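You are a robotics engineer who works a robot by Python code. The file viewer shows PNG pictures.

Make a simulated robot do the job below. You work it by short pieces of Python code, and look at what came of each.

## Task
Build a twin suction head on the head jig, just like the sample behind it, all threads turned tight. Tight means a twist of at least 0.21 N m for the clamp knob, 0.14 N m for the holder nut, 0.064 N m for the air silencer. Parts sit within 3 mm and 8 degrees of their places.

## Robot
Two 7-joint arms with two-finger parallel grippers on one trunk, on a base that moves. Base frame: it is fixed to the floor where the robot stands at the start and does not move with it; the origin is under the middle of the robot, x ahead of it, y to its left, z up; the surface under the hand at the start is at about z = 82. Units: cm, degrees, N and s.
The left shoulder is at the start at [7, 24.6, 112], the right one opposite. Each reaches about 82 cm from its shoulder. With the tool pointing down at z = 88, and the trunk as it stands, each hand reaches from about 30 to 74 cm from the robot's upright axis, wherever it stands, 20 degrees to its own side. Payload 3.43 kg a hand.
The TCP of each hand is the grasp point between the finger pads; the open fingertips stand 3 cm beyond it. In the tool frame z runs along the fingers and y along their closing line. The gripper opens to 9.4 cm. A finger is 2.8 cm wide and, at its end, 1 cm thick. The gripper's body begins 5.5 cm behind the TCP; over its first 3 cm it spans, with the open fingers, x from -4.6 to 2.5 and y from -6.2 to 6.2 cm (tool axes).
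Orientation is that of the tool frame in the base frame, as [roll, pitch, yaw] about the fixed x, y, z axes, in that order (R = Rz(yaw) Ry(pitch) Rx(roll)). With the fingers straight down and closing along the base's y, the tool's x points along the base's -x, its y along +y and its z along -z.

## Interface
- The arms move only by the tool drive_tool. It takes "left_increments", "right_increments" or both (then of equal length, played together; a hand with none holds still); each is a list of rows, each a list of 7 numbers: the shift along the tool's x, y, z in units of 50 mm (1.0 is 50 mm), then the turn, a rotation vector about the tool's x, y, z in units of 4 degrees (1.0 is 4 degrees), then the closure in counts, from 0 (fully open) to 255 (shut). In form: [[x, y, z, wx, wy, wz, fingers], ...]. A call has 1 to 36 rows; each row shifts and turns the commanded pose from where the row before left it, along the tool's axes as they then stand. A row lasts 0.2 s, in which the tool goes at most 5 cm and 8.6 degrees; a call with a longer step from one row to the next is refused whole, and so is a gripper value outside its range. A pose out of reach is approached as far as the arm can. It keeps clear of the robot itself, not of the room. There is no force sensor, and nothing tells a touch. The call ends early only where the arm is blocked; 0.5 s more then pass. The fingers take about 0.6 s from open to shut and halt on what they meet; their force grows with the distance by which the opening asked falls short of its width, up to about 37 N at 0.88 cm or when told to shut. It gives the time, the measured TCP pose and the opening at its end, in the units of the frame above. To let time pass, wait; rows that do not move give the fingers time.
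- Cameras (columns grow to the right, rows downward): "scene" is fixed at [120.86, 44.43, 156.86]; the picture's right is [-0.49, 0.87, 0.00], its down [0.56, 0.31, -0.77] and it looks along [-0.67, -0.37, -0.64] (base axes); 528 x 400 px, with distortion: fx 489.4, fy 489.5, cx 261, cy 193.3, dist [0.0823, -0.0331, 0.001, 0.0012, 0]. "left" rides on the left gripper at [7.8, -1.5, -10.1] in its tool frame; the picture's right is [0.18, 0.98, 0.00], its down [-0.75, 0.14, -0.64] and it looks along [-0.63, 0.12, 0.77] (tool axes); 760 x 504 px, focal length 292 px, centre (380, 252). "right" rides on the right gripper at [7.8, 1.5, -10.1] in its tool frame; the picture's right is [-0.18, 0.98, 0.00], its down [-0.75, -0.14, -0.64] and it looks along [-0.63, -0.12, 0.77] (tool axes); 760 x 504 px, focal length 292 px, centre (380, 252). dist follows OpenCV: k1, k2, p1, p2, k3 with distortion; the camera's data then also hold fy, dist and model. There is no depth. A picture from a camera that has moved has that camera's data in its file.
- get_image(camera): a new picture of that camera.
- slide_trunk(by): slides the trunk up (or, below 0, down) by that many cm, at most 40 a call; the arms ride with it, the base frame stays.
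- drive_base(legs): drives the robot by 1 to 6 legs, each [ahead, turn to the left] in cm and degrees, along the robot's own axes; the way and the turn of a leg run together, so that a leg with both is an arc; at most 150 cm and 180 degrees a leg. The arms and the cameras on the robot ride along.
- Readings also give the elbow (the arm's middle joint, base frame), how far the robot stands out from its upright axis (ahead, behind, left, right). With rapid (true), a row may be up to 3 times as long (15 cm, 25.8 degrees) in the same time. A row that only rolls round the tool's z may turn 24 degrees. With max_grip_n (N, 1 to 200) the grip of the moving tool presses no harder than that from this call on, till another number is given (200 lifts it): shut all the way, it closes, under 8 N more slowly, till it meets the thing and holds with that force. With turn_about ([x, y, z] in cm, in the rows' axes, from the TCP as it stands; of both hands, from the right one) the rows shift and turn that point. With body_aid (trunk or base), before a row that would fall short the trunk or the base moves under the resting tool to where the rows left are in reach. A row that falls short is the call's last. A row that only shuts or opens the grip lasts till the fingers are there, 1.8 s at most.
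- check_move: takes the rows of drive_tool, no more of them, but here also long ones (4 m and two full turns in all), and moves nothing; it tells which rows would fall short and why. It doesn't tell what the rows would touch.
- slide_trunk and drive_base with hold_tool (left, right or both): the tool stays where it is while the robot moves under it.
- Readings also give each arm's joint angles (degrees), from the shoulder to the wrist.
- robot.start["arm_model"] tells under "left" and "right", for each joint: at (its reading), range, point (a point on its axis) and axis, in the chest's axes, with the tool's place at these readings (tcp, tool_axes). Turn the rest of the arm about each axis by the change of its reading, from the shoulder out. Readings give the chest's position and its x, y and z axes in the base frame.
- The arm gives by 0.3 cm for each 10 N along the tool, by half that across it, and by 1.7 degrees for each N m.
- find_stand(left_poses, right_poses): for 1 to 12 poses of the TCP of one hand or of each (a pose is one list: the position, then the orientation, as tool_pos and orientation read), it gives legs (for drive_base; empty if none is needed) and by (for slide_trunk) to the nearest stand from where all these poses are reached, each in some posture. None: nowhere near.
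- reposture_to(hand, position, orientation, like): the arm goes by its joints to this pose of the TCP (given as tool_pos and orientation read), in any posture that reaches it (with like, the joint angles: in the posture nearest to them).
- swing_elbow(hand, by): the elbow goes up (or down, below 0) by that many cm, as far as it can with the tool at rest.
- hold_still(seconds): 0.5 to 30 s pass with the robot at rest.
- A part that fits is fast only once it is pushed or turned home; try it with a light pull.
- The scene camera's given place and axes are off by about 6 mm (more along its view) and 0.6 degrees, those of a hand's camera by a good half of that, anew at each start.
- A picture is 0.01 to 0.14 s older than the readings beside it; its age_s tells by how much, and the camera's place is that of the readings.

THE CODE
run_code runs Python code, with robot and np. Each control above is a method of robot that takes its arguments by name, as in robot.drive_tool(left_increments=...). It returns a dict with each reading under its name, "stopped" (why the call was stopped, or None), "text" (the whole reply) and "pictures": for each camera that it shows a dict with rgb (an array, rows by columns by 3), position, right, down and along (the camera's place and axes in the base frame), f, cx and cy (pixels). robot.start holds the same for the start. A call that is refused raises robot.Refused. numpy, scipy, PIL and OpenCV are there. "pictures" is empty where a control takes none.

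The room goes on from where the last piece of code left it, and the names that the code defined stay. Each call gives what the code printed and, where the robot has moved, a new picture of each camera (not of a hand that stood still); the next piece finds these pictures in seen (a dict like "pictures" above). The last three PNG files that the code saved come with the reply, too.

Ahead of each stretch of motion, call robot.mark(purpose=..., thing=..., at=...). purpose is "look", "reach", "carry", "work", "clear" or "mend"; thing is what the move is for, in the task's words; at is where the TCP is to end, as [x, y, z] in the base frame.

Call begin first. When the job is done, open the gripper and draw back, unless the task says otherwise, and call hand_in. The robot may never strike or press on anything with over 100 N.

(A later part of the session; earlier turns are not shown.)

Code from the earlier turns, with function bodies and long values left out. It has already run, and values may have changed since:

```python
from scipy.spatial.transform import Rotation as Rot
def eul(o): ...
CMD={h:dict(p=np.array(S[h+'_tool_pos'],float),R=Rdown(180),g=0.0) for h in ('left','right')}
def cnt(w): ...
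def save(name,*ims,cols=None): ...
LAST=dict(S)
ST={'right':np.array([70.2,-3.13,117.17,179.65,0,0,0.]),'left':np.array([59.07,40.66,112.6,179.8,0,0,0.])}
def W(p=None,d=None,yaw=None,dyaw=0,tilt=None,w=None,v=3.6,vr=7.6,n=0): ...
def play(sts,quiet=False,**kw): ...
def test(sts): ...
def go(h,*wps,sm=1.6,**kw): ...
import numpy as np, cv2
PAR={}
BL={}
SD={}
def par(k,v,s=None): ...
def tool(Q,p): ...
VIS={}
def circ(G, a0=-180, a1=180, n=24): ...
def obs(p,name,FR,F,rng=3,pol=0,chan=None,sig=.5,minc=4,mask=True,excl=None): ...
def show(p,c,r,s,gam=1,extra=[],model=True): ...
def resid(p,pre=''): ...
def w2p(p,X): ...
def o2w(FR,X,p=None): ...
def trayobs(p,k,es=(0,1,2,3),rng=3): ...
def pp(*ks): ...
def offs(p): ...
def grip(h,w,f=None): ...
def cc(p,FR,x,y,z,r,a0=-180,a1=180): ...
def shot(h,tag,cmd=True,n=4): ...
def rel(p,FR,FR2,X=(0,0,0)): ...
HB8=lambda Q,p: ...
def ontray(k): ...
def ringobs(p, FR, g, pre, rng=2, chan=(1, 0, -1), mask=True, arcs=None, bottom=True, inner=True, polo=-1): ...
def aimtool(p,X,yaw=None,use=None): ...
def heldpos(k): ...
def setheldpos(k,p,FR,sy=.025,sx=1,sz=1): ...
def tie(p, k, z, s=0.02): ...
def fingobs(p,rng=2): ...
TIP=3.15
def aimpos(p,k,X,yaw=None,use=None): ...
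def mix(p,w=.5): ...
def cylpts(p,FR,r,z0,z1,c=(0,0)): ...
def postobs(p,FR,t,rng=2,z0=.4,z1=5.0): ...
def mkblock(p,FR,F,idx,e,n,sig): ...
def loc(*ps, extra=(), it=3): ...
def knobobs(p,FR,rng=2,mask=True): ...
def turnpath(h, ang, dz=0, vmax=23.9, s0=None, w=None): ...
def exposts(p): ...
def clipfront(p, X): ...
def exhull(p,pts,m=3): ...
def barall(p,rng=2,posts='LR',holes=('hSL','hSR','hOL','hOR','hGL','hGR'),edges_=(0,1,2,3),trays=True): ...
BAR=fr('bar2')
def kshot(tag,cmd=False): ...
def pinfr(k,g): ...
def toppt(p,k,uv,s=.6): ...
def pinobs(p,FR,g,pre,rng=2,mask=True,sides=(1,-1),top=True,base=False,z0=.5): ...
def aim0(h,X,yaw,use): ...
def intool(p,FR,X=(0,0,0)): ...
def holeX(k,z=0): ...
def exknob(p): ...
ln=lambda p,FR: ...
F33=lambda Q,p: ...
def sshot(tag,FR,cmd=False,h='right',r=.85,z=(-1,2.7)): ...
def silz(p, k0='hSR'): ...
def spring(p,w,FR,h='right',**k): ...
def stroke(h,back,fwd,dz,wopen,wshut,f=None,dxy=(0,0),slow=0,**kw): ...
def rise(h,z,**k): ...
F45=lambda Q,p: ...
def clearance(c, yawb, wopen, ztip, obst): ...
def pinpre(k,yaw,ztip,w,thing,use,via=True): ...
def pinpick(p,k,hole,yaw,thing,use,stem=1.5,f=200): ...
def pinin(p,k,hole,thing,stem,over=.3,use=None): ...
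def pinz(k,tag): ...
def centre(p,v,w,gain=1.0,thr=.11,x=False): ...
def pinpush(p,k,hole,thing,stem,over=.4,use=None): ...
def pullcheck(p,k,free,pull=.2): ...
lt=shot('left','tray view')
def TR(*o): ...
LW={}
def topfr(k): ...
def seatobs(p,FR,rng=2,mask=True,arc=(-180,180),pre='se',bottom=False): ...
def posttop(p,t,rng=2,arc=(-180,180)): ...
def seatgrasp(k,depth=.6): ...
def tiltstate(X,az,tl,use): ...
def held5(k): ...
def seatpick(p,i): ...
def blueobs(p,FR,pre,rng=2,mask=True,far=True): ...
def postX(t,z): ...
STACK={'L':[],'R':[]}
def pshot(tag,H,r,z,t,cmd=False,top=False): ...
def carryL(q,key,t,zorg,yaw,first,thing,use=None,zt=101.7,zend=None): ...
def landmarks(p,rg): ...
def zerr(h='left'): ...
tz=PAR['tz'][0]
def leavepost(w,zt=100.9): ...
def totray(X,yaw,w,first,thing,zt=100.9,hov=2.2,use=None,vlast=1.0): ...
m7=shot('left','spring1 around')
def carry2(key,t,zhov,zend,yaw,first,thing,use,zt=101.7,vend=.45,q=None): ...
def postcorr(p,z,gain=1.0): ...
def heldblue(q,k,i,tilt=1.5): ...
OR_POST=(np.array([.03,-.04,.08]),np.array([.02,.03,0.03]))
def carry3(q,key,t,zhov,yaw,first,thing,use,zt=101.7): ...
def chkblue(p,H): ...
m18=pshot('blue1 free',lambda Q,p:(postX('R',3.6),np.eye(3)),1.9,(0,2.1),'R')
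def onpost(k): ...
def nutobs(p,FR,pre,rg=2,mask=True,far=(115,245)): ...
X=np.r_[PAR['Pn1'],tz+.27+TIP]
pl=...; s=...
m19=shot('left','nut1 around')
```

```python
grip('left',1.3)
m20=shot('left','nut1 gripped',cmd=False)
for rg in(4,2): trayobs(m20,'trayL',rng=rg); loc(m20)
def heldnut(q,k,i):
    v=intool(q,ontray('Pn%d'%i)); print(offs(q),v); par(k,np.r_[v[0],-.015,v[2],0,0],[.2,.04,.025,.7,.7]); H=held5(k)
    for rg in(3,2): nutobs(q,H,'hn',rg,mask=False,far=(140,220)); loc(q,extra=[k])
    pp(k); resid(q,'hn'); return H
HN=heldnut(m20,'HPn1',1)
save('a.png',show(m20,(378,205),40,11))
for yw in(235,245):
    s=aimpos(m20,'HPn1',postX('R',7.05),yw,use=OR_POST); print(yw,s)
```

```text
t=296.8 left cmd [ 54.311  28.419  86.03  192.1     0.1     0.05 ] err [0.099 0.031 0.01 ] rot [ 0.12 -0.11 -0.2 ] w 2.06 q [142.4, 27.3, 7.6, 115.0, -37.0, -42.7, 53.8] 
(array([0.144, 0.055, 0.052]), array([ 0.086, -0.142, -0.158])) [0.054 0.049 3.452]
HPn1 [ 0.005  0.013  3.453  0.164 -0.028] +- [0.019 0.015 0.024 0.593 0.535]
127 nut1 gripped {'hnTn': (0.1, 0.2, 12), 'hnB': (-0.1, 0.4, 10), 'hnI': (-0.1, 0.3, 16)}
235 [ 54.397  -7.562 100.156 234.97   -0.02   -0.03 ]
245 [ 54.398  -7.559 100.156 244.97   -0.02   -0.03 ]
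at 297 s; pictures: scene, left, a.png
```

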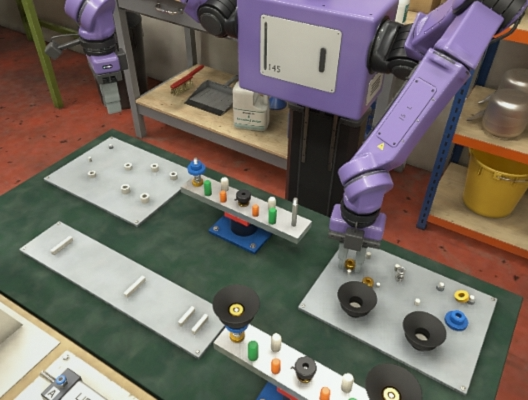

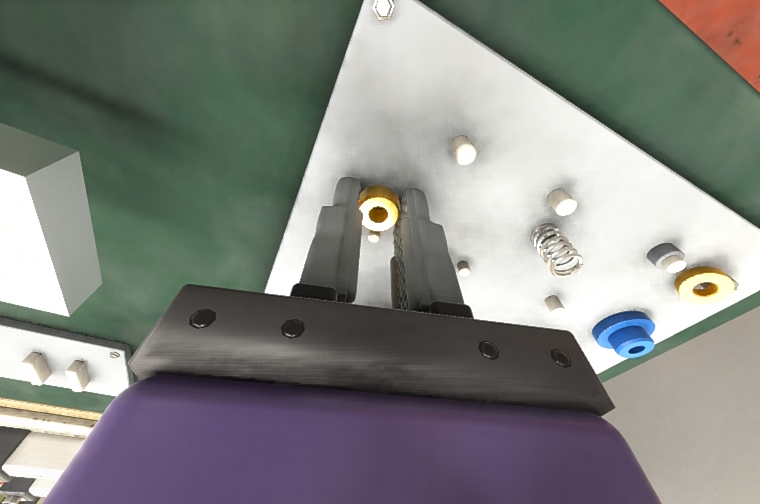

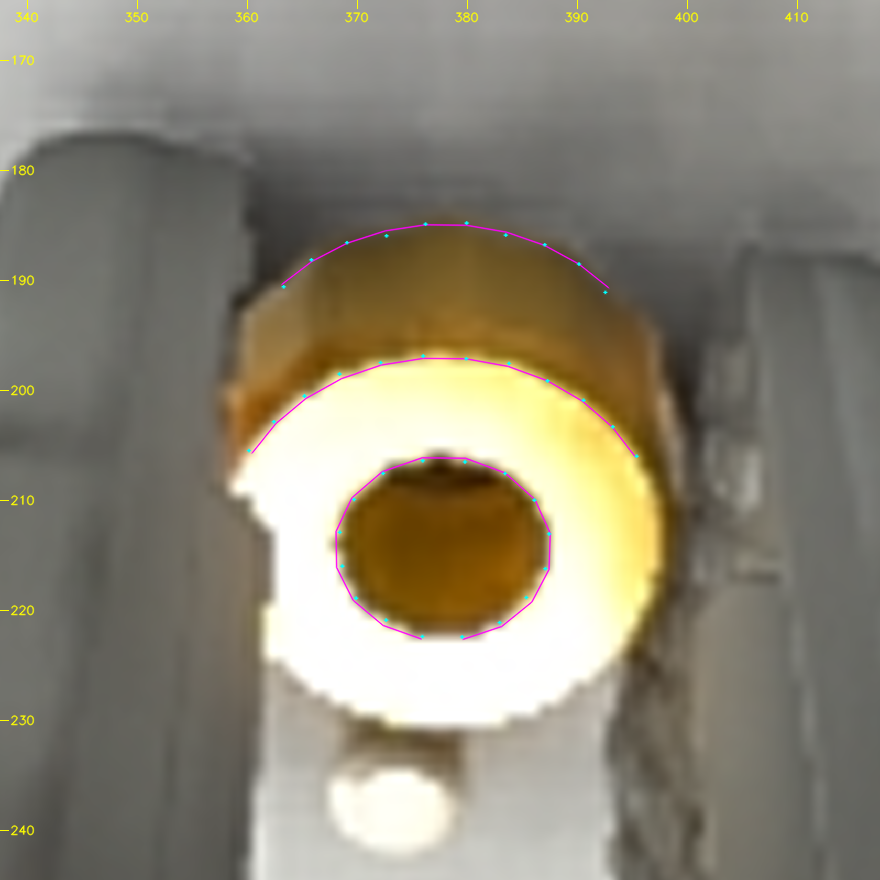

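```python
carry3(m20,'HPn1','R',7.05,240,[W(d=[0,0,1.5],v=1.5),W(d=[0,0,4.5],v=3)],'holder nut',OR_POST)
def pshot2(tag,H,r,z,t,cmd=False):
    p=pshot(tag,H,r,z,t,cmd)
    for rg in(3,2):
        trayobs(p,'trayR' if t=='R' else 'trayL',rng=rg); loc(p)
    o,a=offs(p); d=rel(p,H,BAR)[0]-[0,12 if t=='L' else -12,0]; print('  with tray: offs',o,a,'part to post',d,'sd',SD['p%d'%p['id']][:3]); p['d']=d; return p
m21=pshot2('nut1 hover',HN,1.1,(0,1.2),'R'); resid(m21)
def chknut(p,H,r=55,s=8):
    nutobs(p,H,'hn',2,mask=False,far=(140,220)); resid(p,'hn'); im=show(p,(378,195),r,s,extra=[cc(p,onpost('zbR'),0,0,0,1.83,-90,90),cc(p,onpost('zbR'),0,0,2.09,1.08,-90,90)] if tool(PAR,p)[0][1]<4 else [cc(p,onpost('zbL'),0,0,0,1.83,-90,90),cc(p,onpost('zbL'),0,0,2.09,1.08,-90,90)])
    for k in('hnTn','hnI','hnTf','hnB'): BL.pop((p['id'],k),None)
    return im
save('a.png',chknut(m21,HN)); save('b.png',show(m21,(380,200),(380,200),2))
```

```text
19 every row is in reach
t=301.0 left cmd [ 54.398  -7.56  100.156 239.97   -0.02   -0.03 ] err [0.072 0.18  0.234] rot [-0.22 -0.18  0.13] w 2.06 q [144.1, -13.3, 42.8, 84.9, 2.3, -71.4, 131.0] 
nut1 hover offs [0.064 0.021 0.225] [-0.342 -0.11   0.081] part to post [0.04  0.041 7.196] sd [0.014 0.018 0.02 ]
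  with tray: offs [0.065 0.021 0.226] [-0.344 -0.109  0.086] part to post [0.041 0.041 7.196] sd [0.014 0.018 0.02 ]
128 nut1 hover {'camread': (0.3, 0.9, 6), 'barE0': (0.0, 0.2, 8), 'barE2': (-0.2, 0.2, 7), 'barE3': (-0.2, 0.2, 8), 'jigE0': (-0.8, 0.6, 5), 'jigE3': (0.7, 0.1, 2), 'trayB0': (0.2, 0.1, 16), 'trayB2': (-0.0, 0.1, 11), 'tophGR': (1.4, 1.9, 8), 'topfhGR': (0.9, 1.0, 9), 'tophOR': (-0.5, 0.3, 7), 'topfhOR': (-0.1, 0.2, 6), 'trayR1': (-0.3, 0.1, 15), 'trayR2': (0.2, 0.0, 3)}
128 nut1 hover {'hnTn': (0.0, 0.8, 10), 'hnTf': (0.4, 0.3, 12), 'hnB': (0.1, 0.5, 10), 'hnI': (-0.1, 0.3, 15)}
at 301 s; pictures: scene, left, a.png, b.png
```

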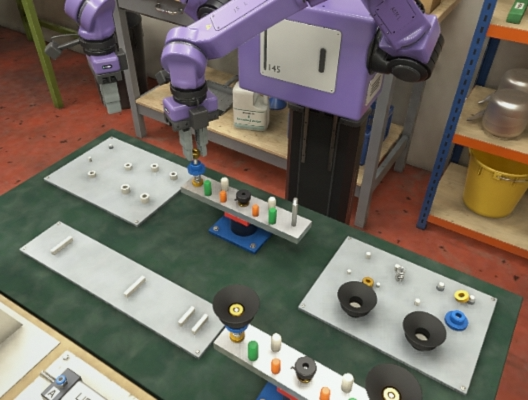

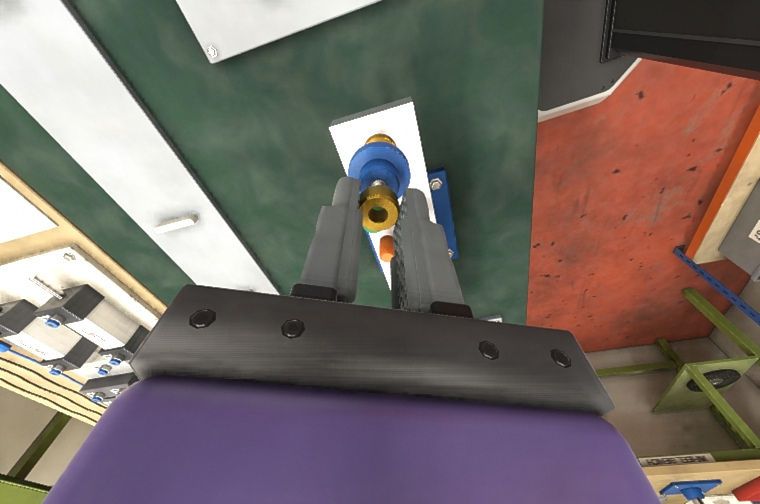

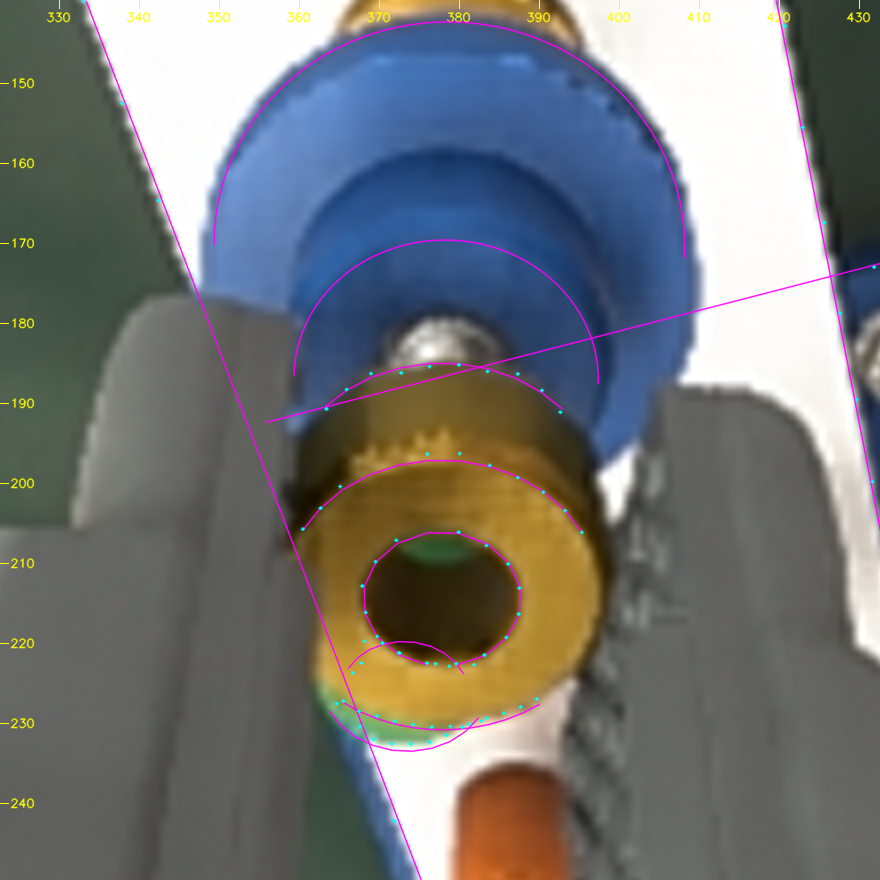

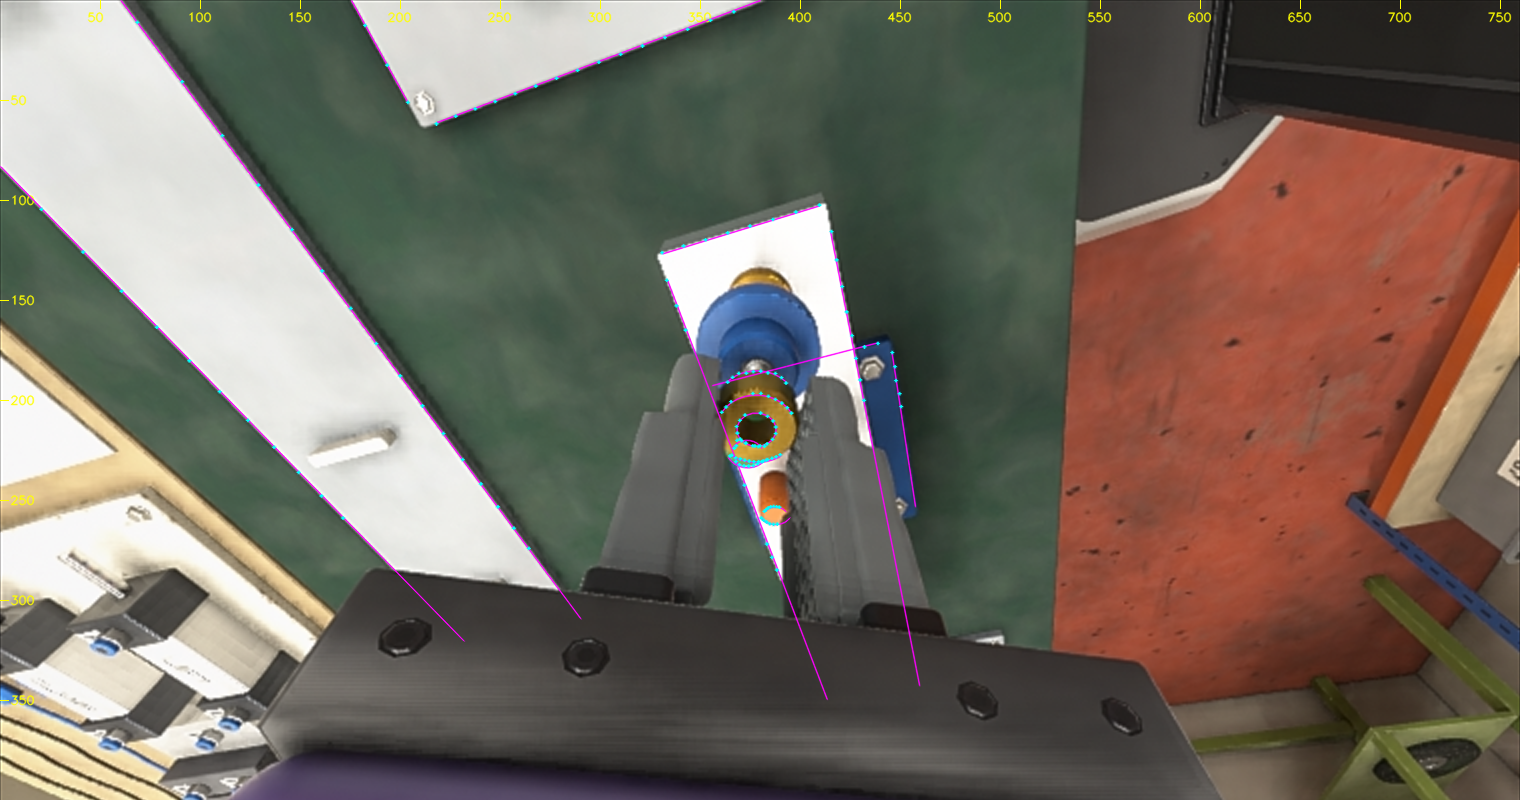

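```python
def landmarks(p,rg):
    for t,s in(('L',12),('R',-12)):
        if not STACK[t]: obs(p,'pfoot'+t,BAR,circ(lambda Q,s=s:(0,s,0,Q['barG'][5]),-60,60,8),rg,pol=1,sig=.7)
    for k in('hGR','hGL','hOR','hOL'):
        obs(p,'top'+k,BAR,circ(lambda Q,k=k:(*Q['T'+k],Q['Tk'][0 if k[1]=='G' else 1]),-70,70,10),min(rg,2),pol=-1,sig=.7)
        obs(p,'topf'+k,BAR,circ(lambda Q,k=k:(Q['T'+k][0],Q['T'+k][1],Q['T'+k][2]-.2,Q['Gg' if k[1]=='G' else 'Go'][0]),110,250,10),min(rg,2),pol=1,chan=(1,0,1) if k[1]=='G' else (0,0,1),sig=.8)
m21=pshot2('nut1 hover b',HN,1.1,(0,1.2),'R')
d=postcorr(m21,6.45,.9); print(d)
go('left',W(d=[d[0],d[1],-.2],n=1),W(d=[0,0,d[2]+.2],v=.25),sm=1.0)
m22=pshot2('nut1 on tip',HN,1.1,(0,1.2),'R')
save('a.png',chknut(m22,HN))
```

```text
nut1 hover b offs [0.056 0.022 0.21 ] [-0.344 -0.137  0.083] part to post [0.034 0.042 7.181] sd [0.015 0.019 0.023]
  with tray: offs [0.058 0.023 0.211] [-0.347 -0.136  0.091] part to post [0.035 0.043 7.181] sd [0.015 0.019 0.023]
[-0.034 -0.036 -0.731]
t=302.4 left cmd [ 54.364  -7.597  99.424 239.97   -0.02   -0.03 ] err [0.136 0.047 0.256] rot [-0.22 -0.18  0.13] w 2.06 q [143.6, -13.8, 42.5, 85.0, 2.0, -70.4, 130.8] 
nut1 on tip offs [0.062 0.024 0.263] [-0.299 -0.111  0.102] part to post [0.007 0.009 6.501] sd [0.014 0.018 0.021]
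  with tray: offs [0.064 0.024 0.263] [-0.302 -0.11   0.11 ] part to post [0.009 0.009 6.502] sd [0.014 0.018 0.021]
130 nut1 on tip {'hnTn': (0.0, 0.8, 10), 'hnTf': (0.4, 0.2, 12), 'hnB': (-0.3, 0.5, 10), 'hnI': (-0.1, 0.4, 16)}
at 302 s; pictures: scene, left, a.png
```

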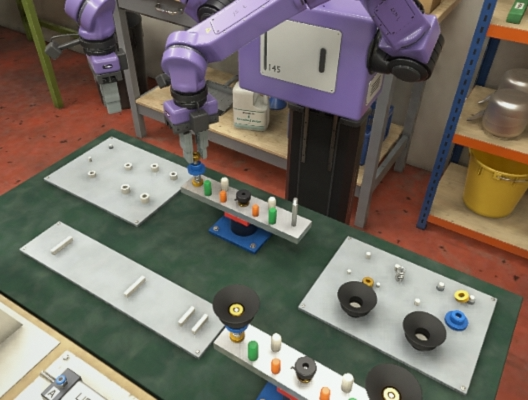

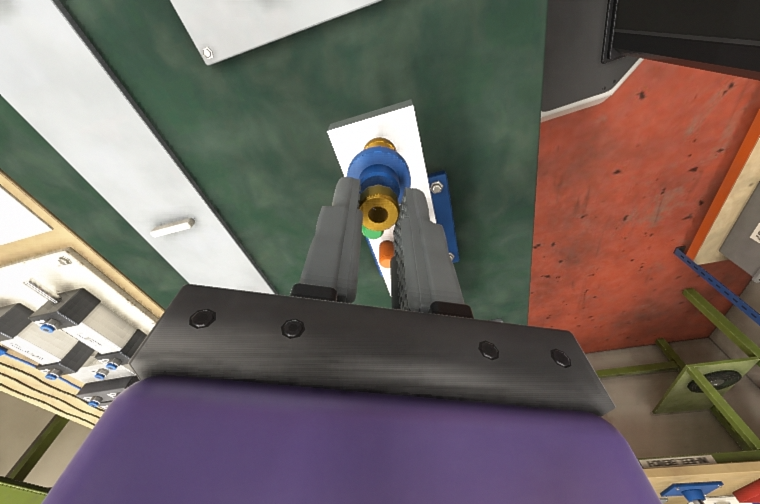

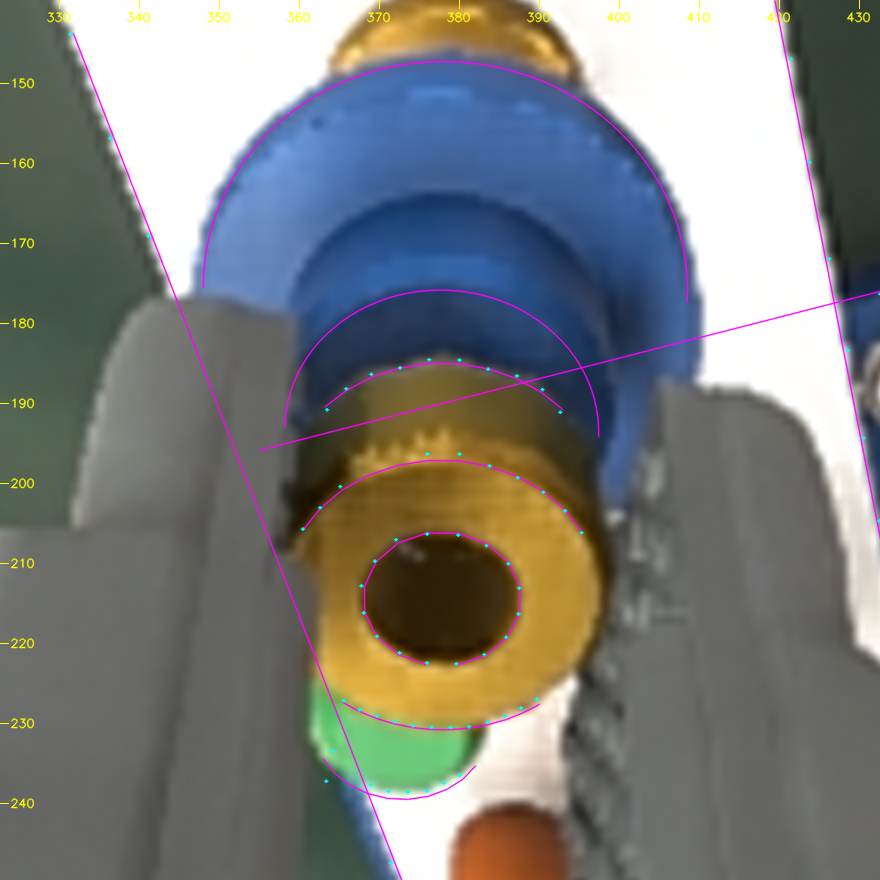

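```python
robot.mark(purpose='work',thing='holder nut',at=list(ST['left'][:3]-[0,0,.9]))
go('left',W(d=[0,0,-.15],n=1),sm=1.0)
m23=pshot2('nut1 pressed',HN,1.1,(0,1.2),'R')
save('a.png',chknut(m23,HN))
print(test({'left':turnpath('left',290,-.1)}))
```

```text
t=303.0 left cmd [ 54.364  -7.597  99.274 239.97   -0.02   -0.03 ] err [-0.004  0.177  0.196] rot [-0.22 -0.18  0.13] w 2.06 q [143.4, -13.8, 42.4, 85.1, 1.9, -70.1, 130.7] 
nut1 pressed offs [0.08  0.038 0.227] [-0.33  -0.103  0.081] part to post [0.024 0.022 6.315] sd [0.015 0.018 0.021]
  with tray: offs [0.082 0.038 0.227] [-0.332 -0.102  0.088] part to post [0.025 0.022 6.316] sd [0.014 0.018 0.021]
131 nut1 pressed {'hnTn': (0.1, 0.8, 10), 'hnTf': (0.3, 0.2, 12), 'hnB': (-0.3, 0.4, 10), 'hnI': (-0.1, 0.3, 16)}
every row is in reach
at 303 s; pictures: scene, a.png
```

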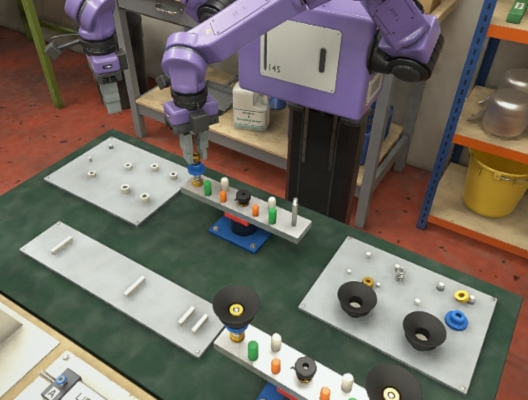

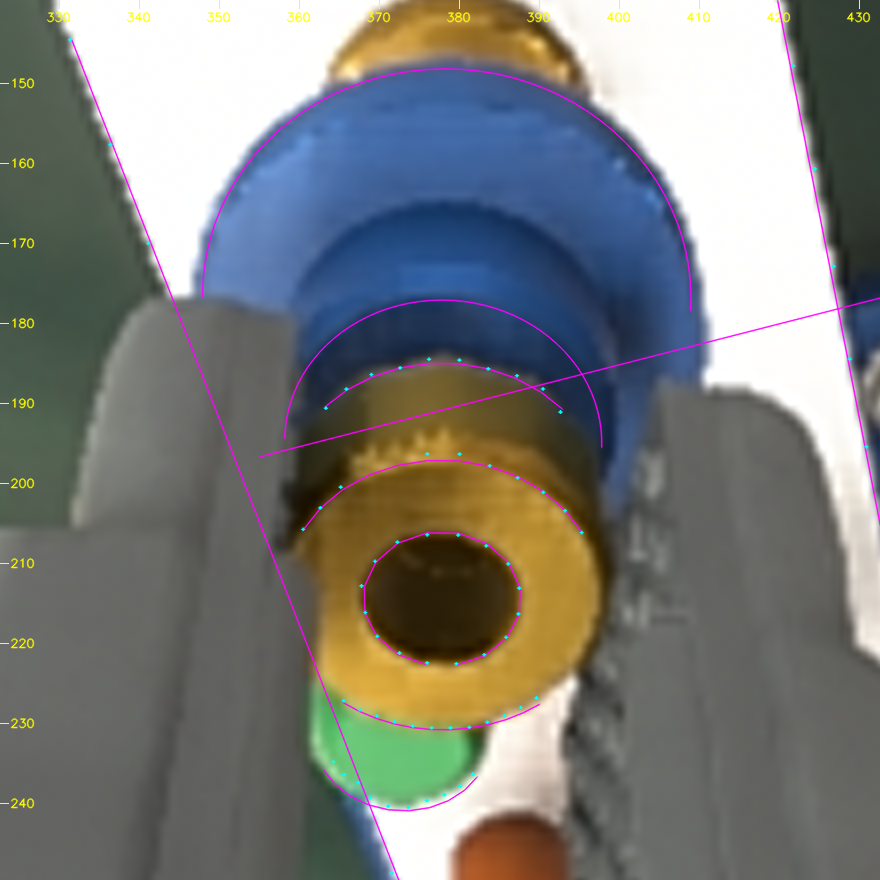

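```python
go('left',W(d=[-.01,-.01,-.22],n=1),sm=1.0)
m24=pshot2('nut1 pressed 2',HN,1.1,(0,1.2),'R')
save('a.png',chknut(m24,HN))
```

```text
t=303.8 left cmd [ 54.354  -7.607  99.054 239.97   -0.02   -0.03 ] err [0.086 0.077 0.036] rot [-0.22 -0.18  0.13] w 2.06 q [143.4, -14.1, 42.3, 85.3, 1.7, -69.6, 130.6] 
nut1 pressed 2 offs [0.048 0.05  0.179] [-0.298 -0.151  0.118] part to post [-0.015  0.024  6.048] sd [0.014 0.018 0.021]
  with tray: offs [0.049 0.05  0.18 ] [-0.301 -0.15   0.127] part to post [-0.014  0.024  6.049] sd [0.014 0.018 0.021]
132 nut1 pressed 2 {'hnTn': (0.3, 1.0, 11), 'hnTf': (0.2, 0.3, 12), 'hnB': (0.3, 0.4, 10), 'hnI': (-0.5, 0.4, 14)}
at 304 s; pictures: scene, a.png
```

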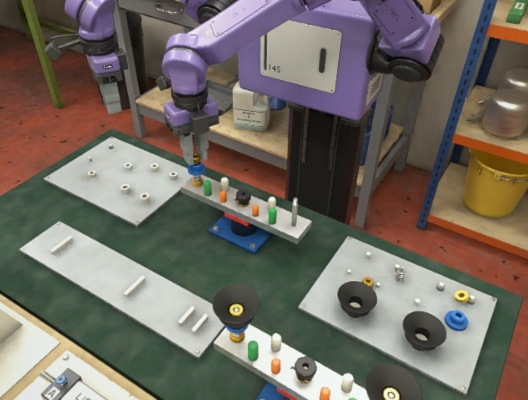

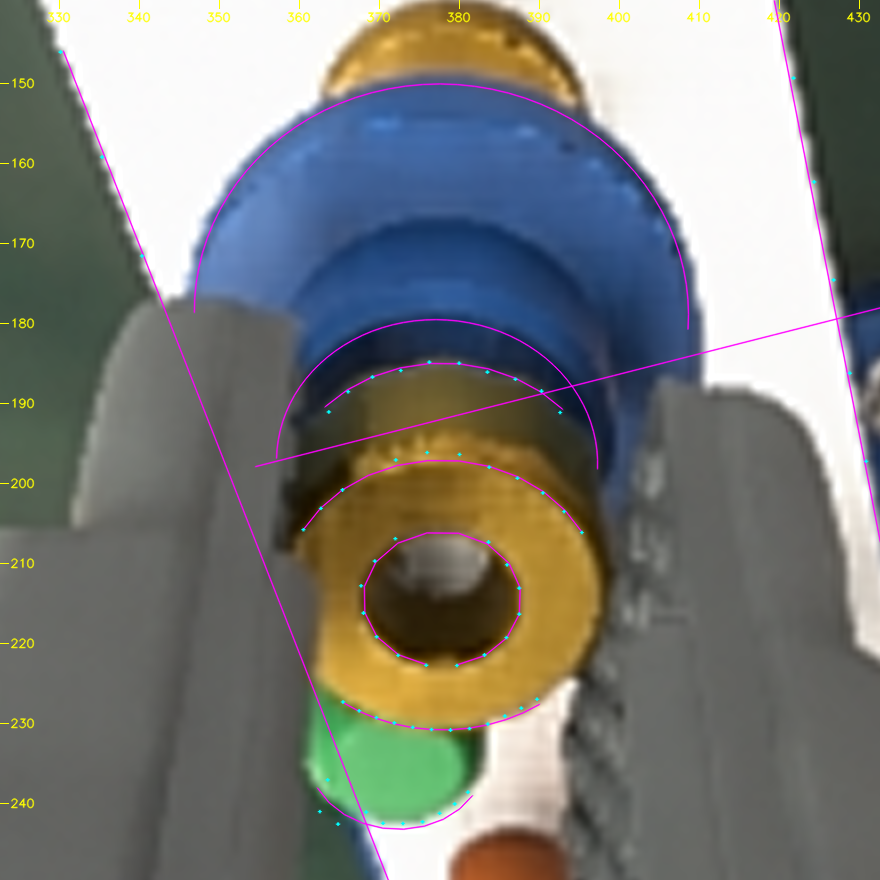

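```python
go('left',W(d=[0,0,-.17],n=1),sm=1.0)
m25=pshot2('nut1 pressed 3',HN,1.1,(0,1.2),'R')
save('a.png',chknut(m25,HN))
```

```text
t=304.4 left cmd [ 54.354  -7.607  98.884 239.97   -0.02   -0.03 ] err [0.146 0.137 0.256] rot [-0.08 -0.14  0.13] w 2.06 q [143.3, -14.1, 42.2, 85.4, 1.7, -69.5, 130.6] 
nut1 pressed 3 offs [0.075 0.066 0.257] [-0.207 -0.092  0.133] part to post [0.007 0.046 5.956] sd [0.014 0.018 0.021]
  with tray: offs [0.076 0.066 0.257] [-0.209 -0.091  0.139] part to post [0.008 0.046 5.956] sd [0.014 0.018 0.021]
133 nut1 pressed 3 {'hnTn': (0.2, 1.0, 10), 'hnTf': (0.2, 0.3, 12), 'hnB': (0.4, 0.6, 10), 'hnI': (-0.3, 0.4, 12)}
at 304 s; pictures: scene, a.png
```

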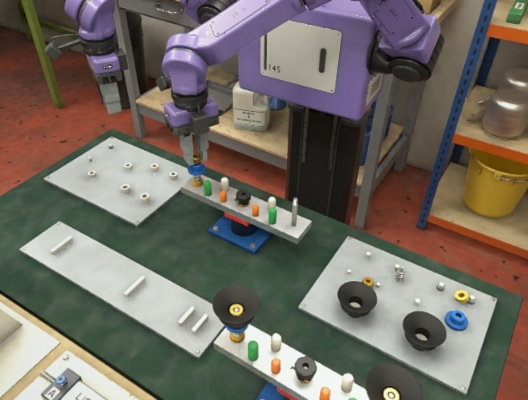

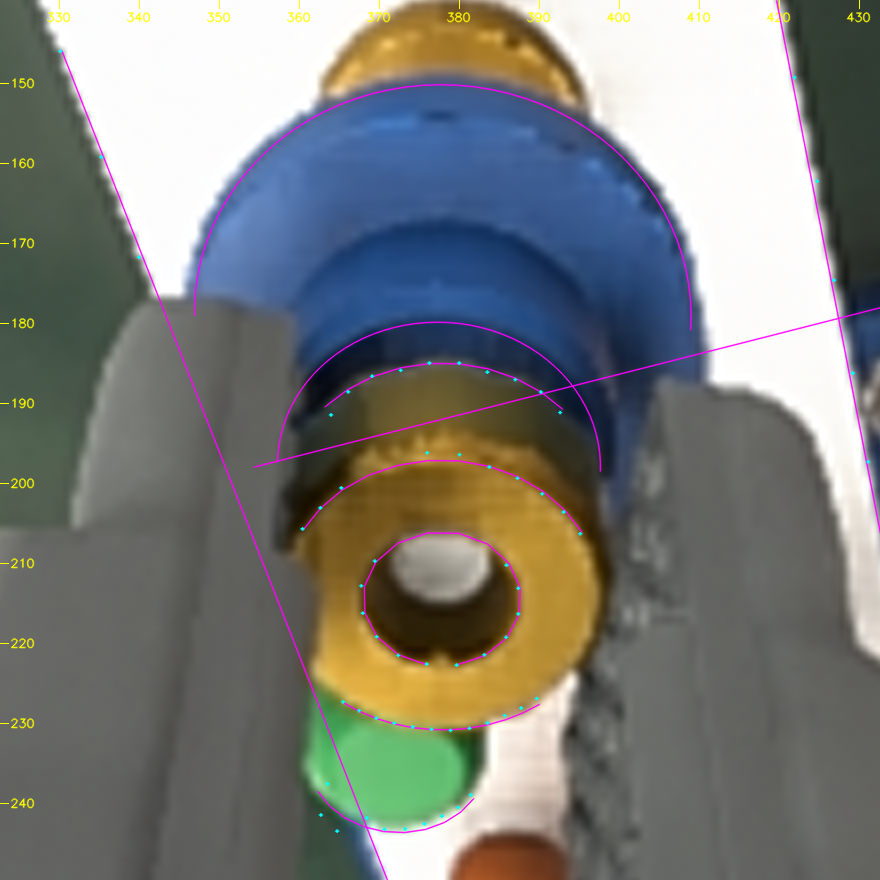

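```python
play({'left':turnpath('left',292,-.09)})
m26=pshot2('nut1 stroke1',HN,1.1,(0,1.2),'R')
save('a.png',chknut(m26,HN))
```

```text
t=307.9 left cmd [ 54.354  -7.607  98.794 -52.03   -0.02   -0.03 ] err [ 0.076 -0.003  0.336] rot [-0.1   0.19  0.13] w 2.06 q [92.1, 5.8, 97.7, 85.0, -46.8, -121.4, -110.5] 
nut1 stroke1 offs [0.016 0.051 0.279] [-0.064  0.143  0.157] part to post [-0.058  0.022  5.888] sd [0.014 0.013 0.019]
  with tray: offs [0.014 0.051 0.261] [-0.053  0.087  0.212] part to post [-0.057  0.022  5.87 ] sd [0.014 0.013 0.016]
134 nut1 stroke1 {'hnTn': (-1.5, 1.2, 9), 'hnTf': (0.2, 0.1, 12), 'hnB': (0.2, 0.4, 10), 'hnI': (0.2, 1.7, 13)}
at 308 s; pictures: scene, left, a.png
```

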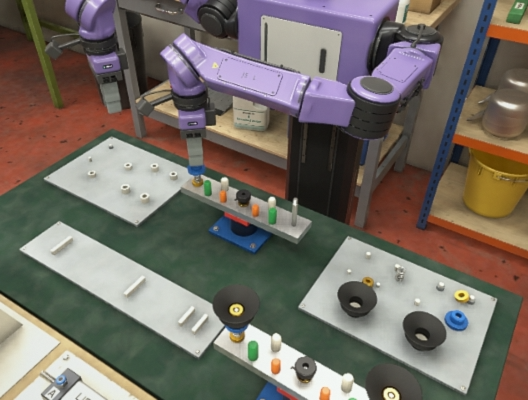

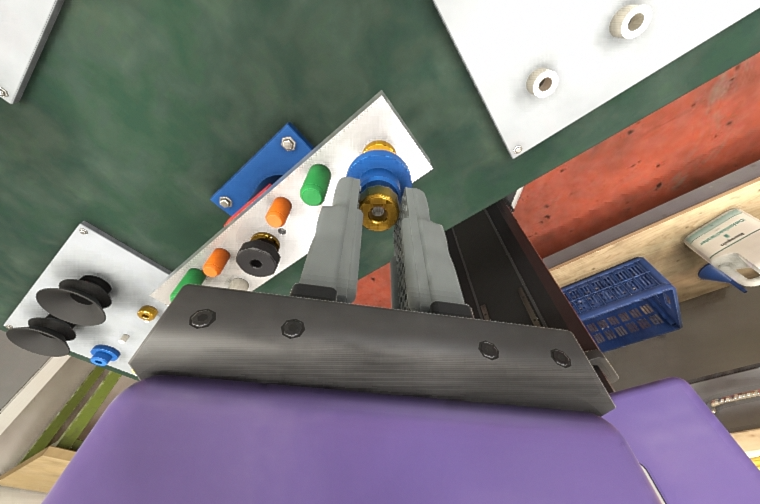

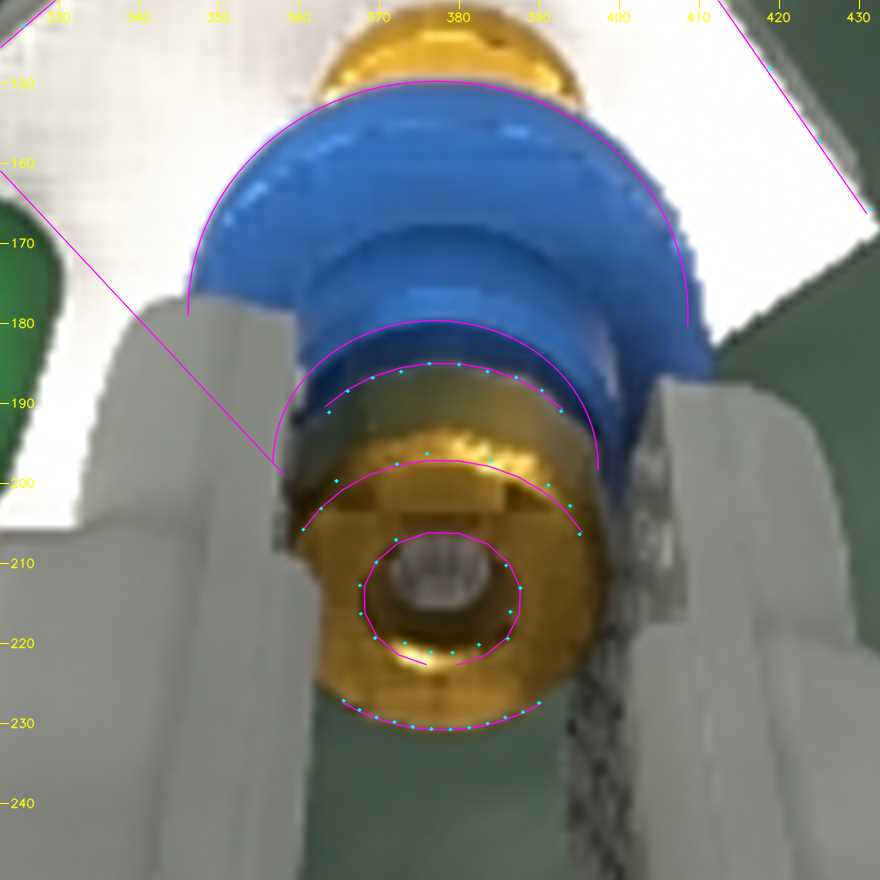

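```python
print(LAST['left_elbow'] if 'left_elbow' in LAST else [k for k in LAST if 'elbow' in k])
stroke('left',300,300,-.1,2.9,1.2,f=22,dxy=(.0,-.0))
def nutshot(tag,H,t):
    p=pshot2(tag,H,1.1,(0,1.2),t); k='hn%d'%p['id']; par(k,[0,0,3.45,0,0],[.03,.03,.3,.01,.01]); H2=held5(k)
    for rg in(2.5,2):
        nutobs(p,H2,'hn',rg,mask=False,far=(140,220)); [BL.pop((p['id'],n),None) for n in('hnTn','hnI')]; loc(p,extra=[k])
    print('  nut in hand',PAR[k][:3],'on post',rel(p,H2,BAR)[0]); return p,show(p,(378,195),55,8)
m27,im=nutshot('nut1 stroke2',HN,'R'); save('a.png',im)
```

```text
[45.59, 24.4, 113.49]
t=315.4 left cmd [ 54.354  -7.607  98.694 -52.03   -0.02   -0.03 ] err [ 0.186 -0.013  0.126] rot [-0.09 -0.31  0.23] w 2.08 q [90.0, 5.7, 99.0, 85.4, -48.7, -122.6, -109.6] 
nut1 stroke2 offs [ 0.082 -0.059  0.1  ] [-0.172 -0.321  0.216] part to post [ 0.042 -0.089  5.609] sd [0.015 0.014 0.02 ]
  with tray: offs [ 0.08  -0.06   0.083] [-0.162 -0.371  0.265] part to post [ 0.044 -0.089  5.592] sd [0.014 0.014 0.017]
  nut in hand [-0.008  0.008  3.496] on post [  0.039 -12.076   5.549]
at 315 s; pictures: scene, a.png
```

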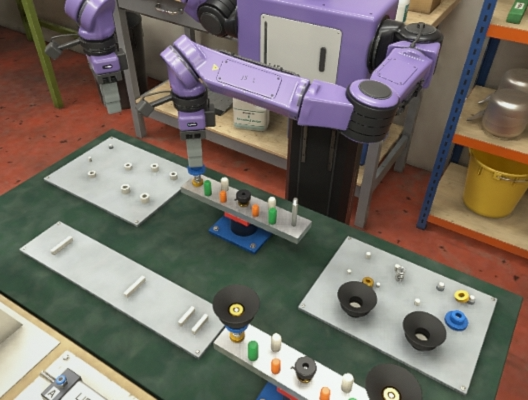

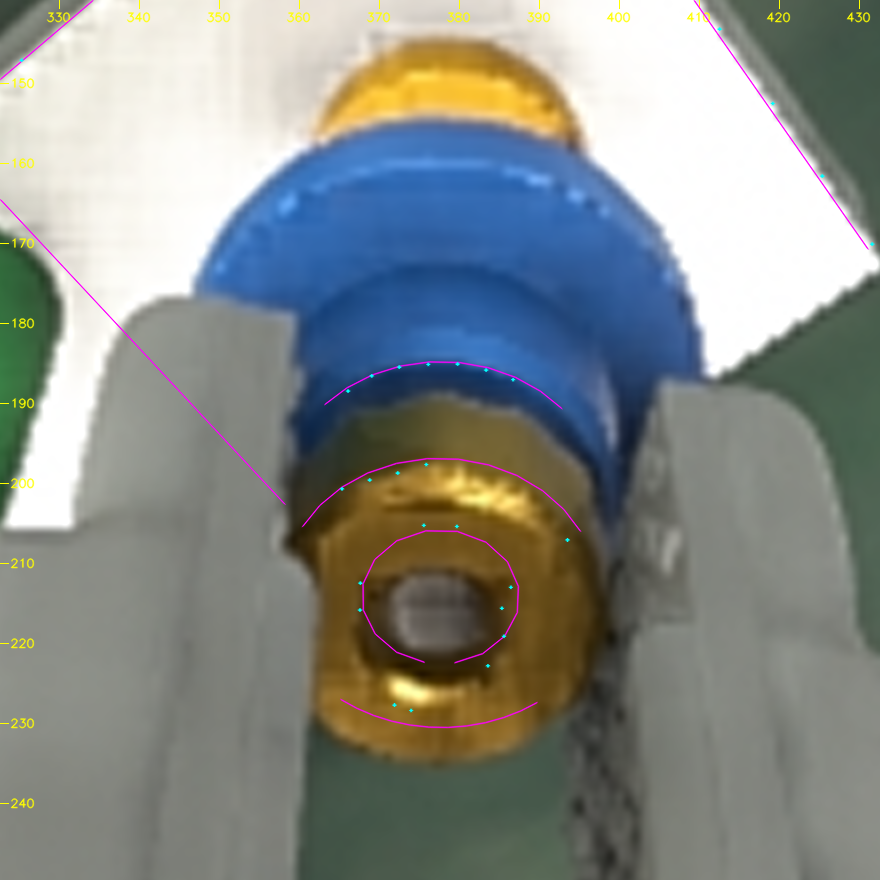

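```python
def nuton(p,t,z0):
    k='zn%d'%p['id']; s=12 if t=='L' else -12; par(k,[0,s,z0],[.015,.015,.3]); F=onpost(k); e=p.pop('excl',None)
    for n in('hnTn','hnI','hnTf','hnB'): BL.pop((p['id'],n),None); VIS.pop((p['id'],n),None)
    for rg in(3,2):
        nutobs(p,F,'on',rg,mask=False,far=(140,220)); [BL.pop((p['id'],n),None) for n in('onTn','onI')]; loc(p,extra=[k])
    print('  nut on post',PAR[k],SD.get(k),'in tool',intool(p,F)); resid(p,'on'); return show(p,(378,200),50,8)
ims=[nuton(m25,'R',5.96),nuton(m26,'R',5.87),nuton(m27,'R',5.77)]
save('a.png',*ims)
```

```text
nut on post [  0.001 -11.993   6.008] [0.013 0.014 0.036] in tool [0.035 0.004 3.405]
133 nut1 pressed 3 {'onTf': (0.3, 0.2, 12), 'onB': (0.5, 0.6, 10)}
  nut on post [ -0.01  -12.      5.938] [0.014 0.013 0.033] in tool [ 0.046 -0.002  3.39 ]
134 nut1 stroke1 {'onTf': (0.3, 0.2, 12), 'onB': (0.6, 0.5, 10)}
  nut on post [ -0.009 -11.998   5.826] [0.014 0.013 0.033] in tool [-0.102 -0.005  3.223]
135 nut1 stroke2 {'onTf': (0.3, 0.1, 12), 'onB': (0.5, 0.4, 10)}
at 315 s; pictures: none, as the robot has not moved
```

```python
def stroke2(h,back,fwd,dz,wopen,wshut,f=None,d=(0,0,0),slow=0,**kw):
    s=ST[h].copy(); a=[]
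    if abs(s[6]-cnt(wopen))>1: s[6]=cnt(wopen); a.append(s[None].copy())
    b=turnpath(h,-back,0,s0=s); b[:,:3]+=np.linspace(0,1,len(b)+1)[1:,None]*np.array(d); a.append(b)
    s=b[-1].copy(); s[6]=cnt(wshut); a.append(s[None])
    if fwd: a.append(turnpath(h,fwd-slow,dz,s0=s))
    if slow:
        e=np.tile(a[-1][-1],(3,1)); e[:,3]-=slow*np.array([.5,.83,1]); a.append(e)
    return play({h:np.vstack(a)},**({'max_grip_n':f} if f else {}),**kw)
stroke2('left',300,300,-.1,2.9,1.2,f=22,d=(.02,.06,.14))
m28=pshot2('nut1 stroke3',HN,1.1,(0,1.5),'R'); save('a.png',nuton(m28,'R',5.72))
```

```text
t=322.8 left cmd [ 54.374  -7.547  98.734 -52.03   -0.02   -0.03 ] err [ 0.186 -0.093  0.126] rot [ 0.   -0.11  0.03] w 2.05 q [89.6, 5.5, 99.4, 85.2, -48.6, -123.2, -109.4] 
nut1 stroke3 offs [ 0.088 -0.142  0.118] [-0.056 -0.118  0.118] part to post [ 0.057 -0.104  5.667] sd [0.015 0.014 0.02 ]
  with tray: offs [ 0.085 -0.142  0.094] [-0.042 -0.194  0.193] part to post [ 0.059 -0.104  5.643] sd [0.014 0.014 0.017]
  nut on post [ -0.002 -12.002   5.722] [0.014 0.013 0.033] in tool [-0.112 -0.007  3.374]
136 nut1 stroke3 {'onTf': (0.0, 0.2, 12), 'onB': (-0.1, 0.5, 10)}
at 323 s; pictures: scene, a.png
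```

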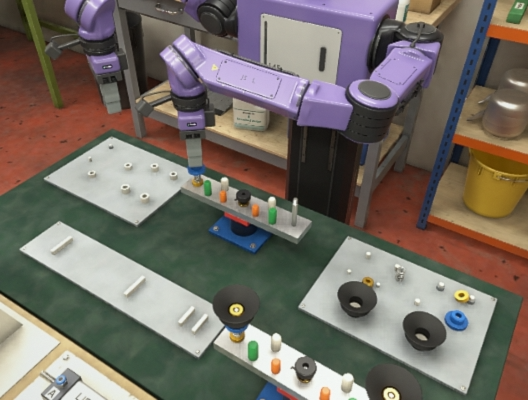

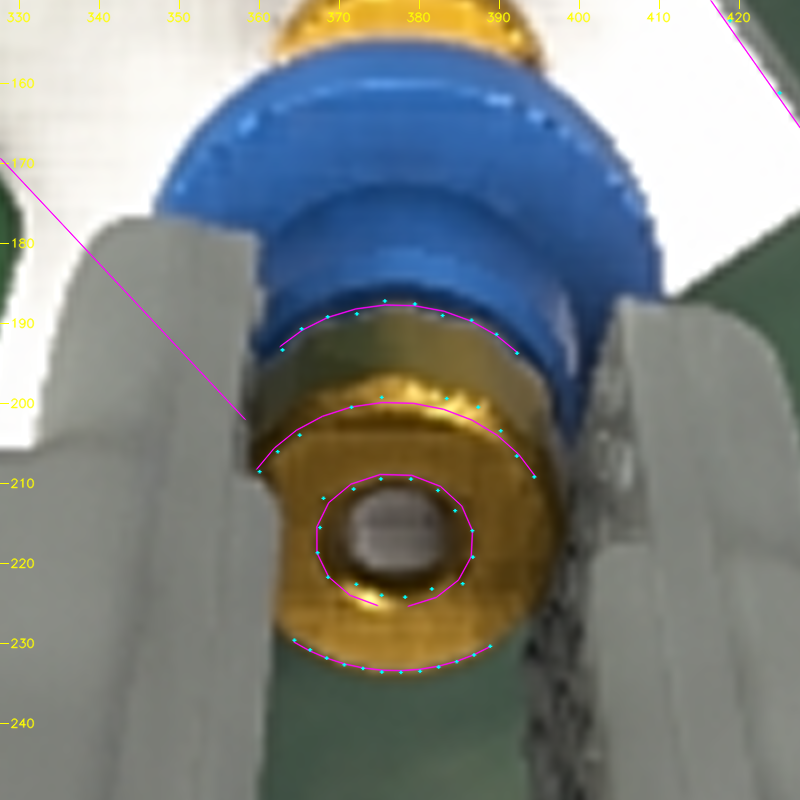

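```python
stroke2('left',300,240,-.08,2.9,1.2,f=22,d=(0,.03,0))
def lag(h='left'): return np.degrees(Rot.from_matrix(eul(LAST[h+'_orientation'])@CMD[h]['R'].T).as_rotvec())[2]
m29=pshot2('nut1 stroke4',HN,1.1,(0,1.5),'R'); save('a.png',nuton(m29,'R',5.64)); print(lag())
```

```text
t=330.1 left cmd [54.374 -7.517 98.654  7.97  -0.02  -0.03 ] err [ 0.176 -0.053  0.176] rot [ 0.23 -0.04  0.03] w 2.08 q [100.1, 6.0, 88.3, 84.8, -44.3, -110.2, -57.5] 
nut1 stroke4 offs [ 0.079 -0.074  0.13 ] [ 0.181 -0.031  0.014] part to post [0.05  0.007 5.598] sd [0.014 0.014 0.014]
  with tray: offs [ 0.079 -0.082  0.126] [ 0.213 -0.067  0.044] part to post [0.053 0.002 5.595] sd [0.012 0.011 0.011]
  nut on post [  0.002 -11.998   5.636] [0.014 0.013 0.031] in tool [-0.044  0.003  3.412]
137 nut1 stroke4 {'onTf': (-0.2, 0.2, 12), 'onB': (-0.2, 0.3, 10)}
0.03024241566277772
at 330 s; pictures: scene, left, a.png
```

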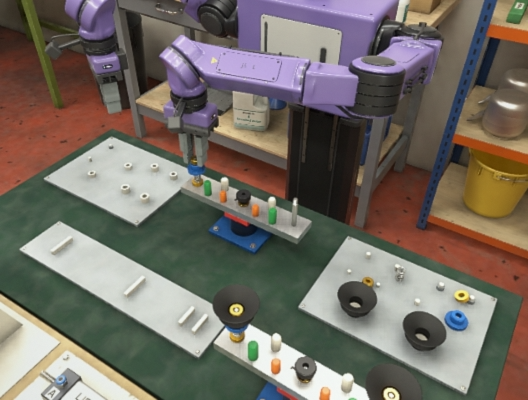

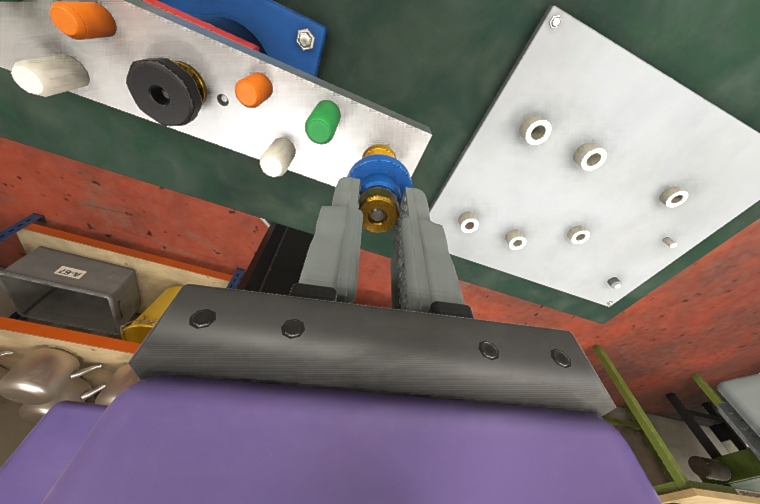

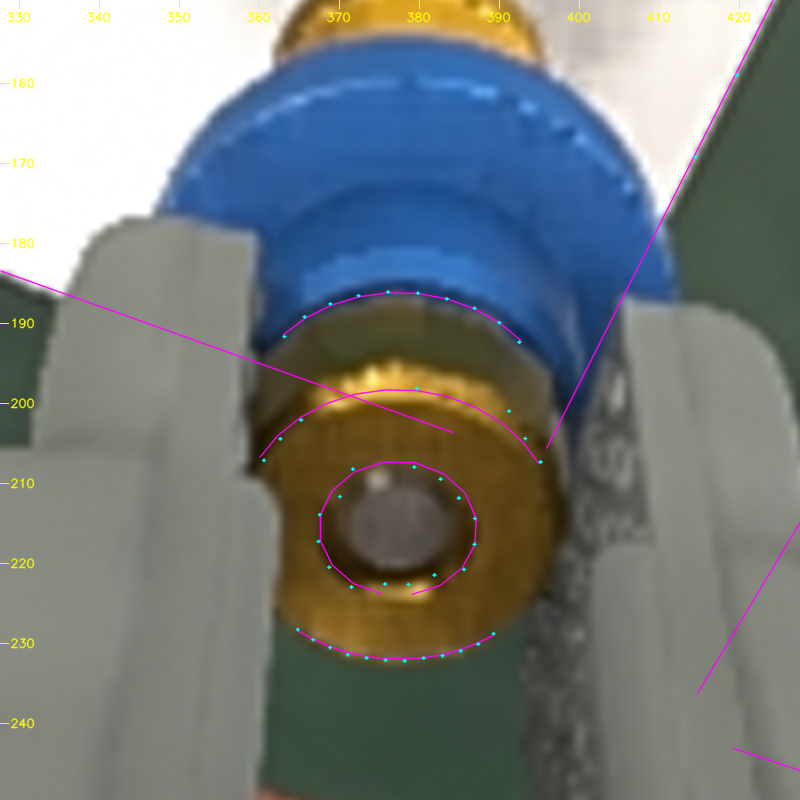

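```python
for i in range(2):
    play({'left':turnpath('left',45,-.015)})
    if lag()>.38: break
m30=pshot2('nut1 stroke4b',HN,1.1,(0,1.5),'R'); save('a.png',nuton(m30,'R',5.6)); print(lag())
```

```text
t=331.3 left cmd [ 54.374  -7.517  98.639 -37.03   -0.02   -0.03 ] err [ 0.156 -0.073  0.181] rot [ 0.14 -0.31  0.33] w 2.08 q [93.4, 6.0, 96.0, 85.2, -47.1, -119.1, -96.6] 
t=332.4 left cmd [ 54.374  -7.517  98.624 -82.03   -0.02   -0.03 ] err [ 0.126 -0.093  0.176] rot [ 0.06 -0.27  0.13] w 2.08 q [85.0, 4.5, 104.6, 85.3, -49.3, -130.4, -135.1] 
nut1 stroke4b offs [ 0.032 -0.151  0.135] [-0.069 -0.253  0.182] part to post [ 0.003 -0.082  5.574] sd [0.017 0.016 0.029]
  with tray: offs [ 0.03  -0.149  0.124] [-0.072 -0.272  0.192] part to post [ 0.002 -0.08   5.563] sd [0.017 0.016 0.022]
  nut on post [ -0.003 -12.003   5.553] [0.013 0.014 0.037] in tool [-0.071  0.007  3.465]
138 nut1 stroke4b {'onTf': (-0.1, 0.3, 12), 'onB': (-0.2, 0.3, 10)}
0.13006251549638725
at 332 s; pictures: scene, left, a.png
```

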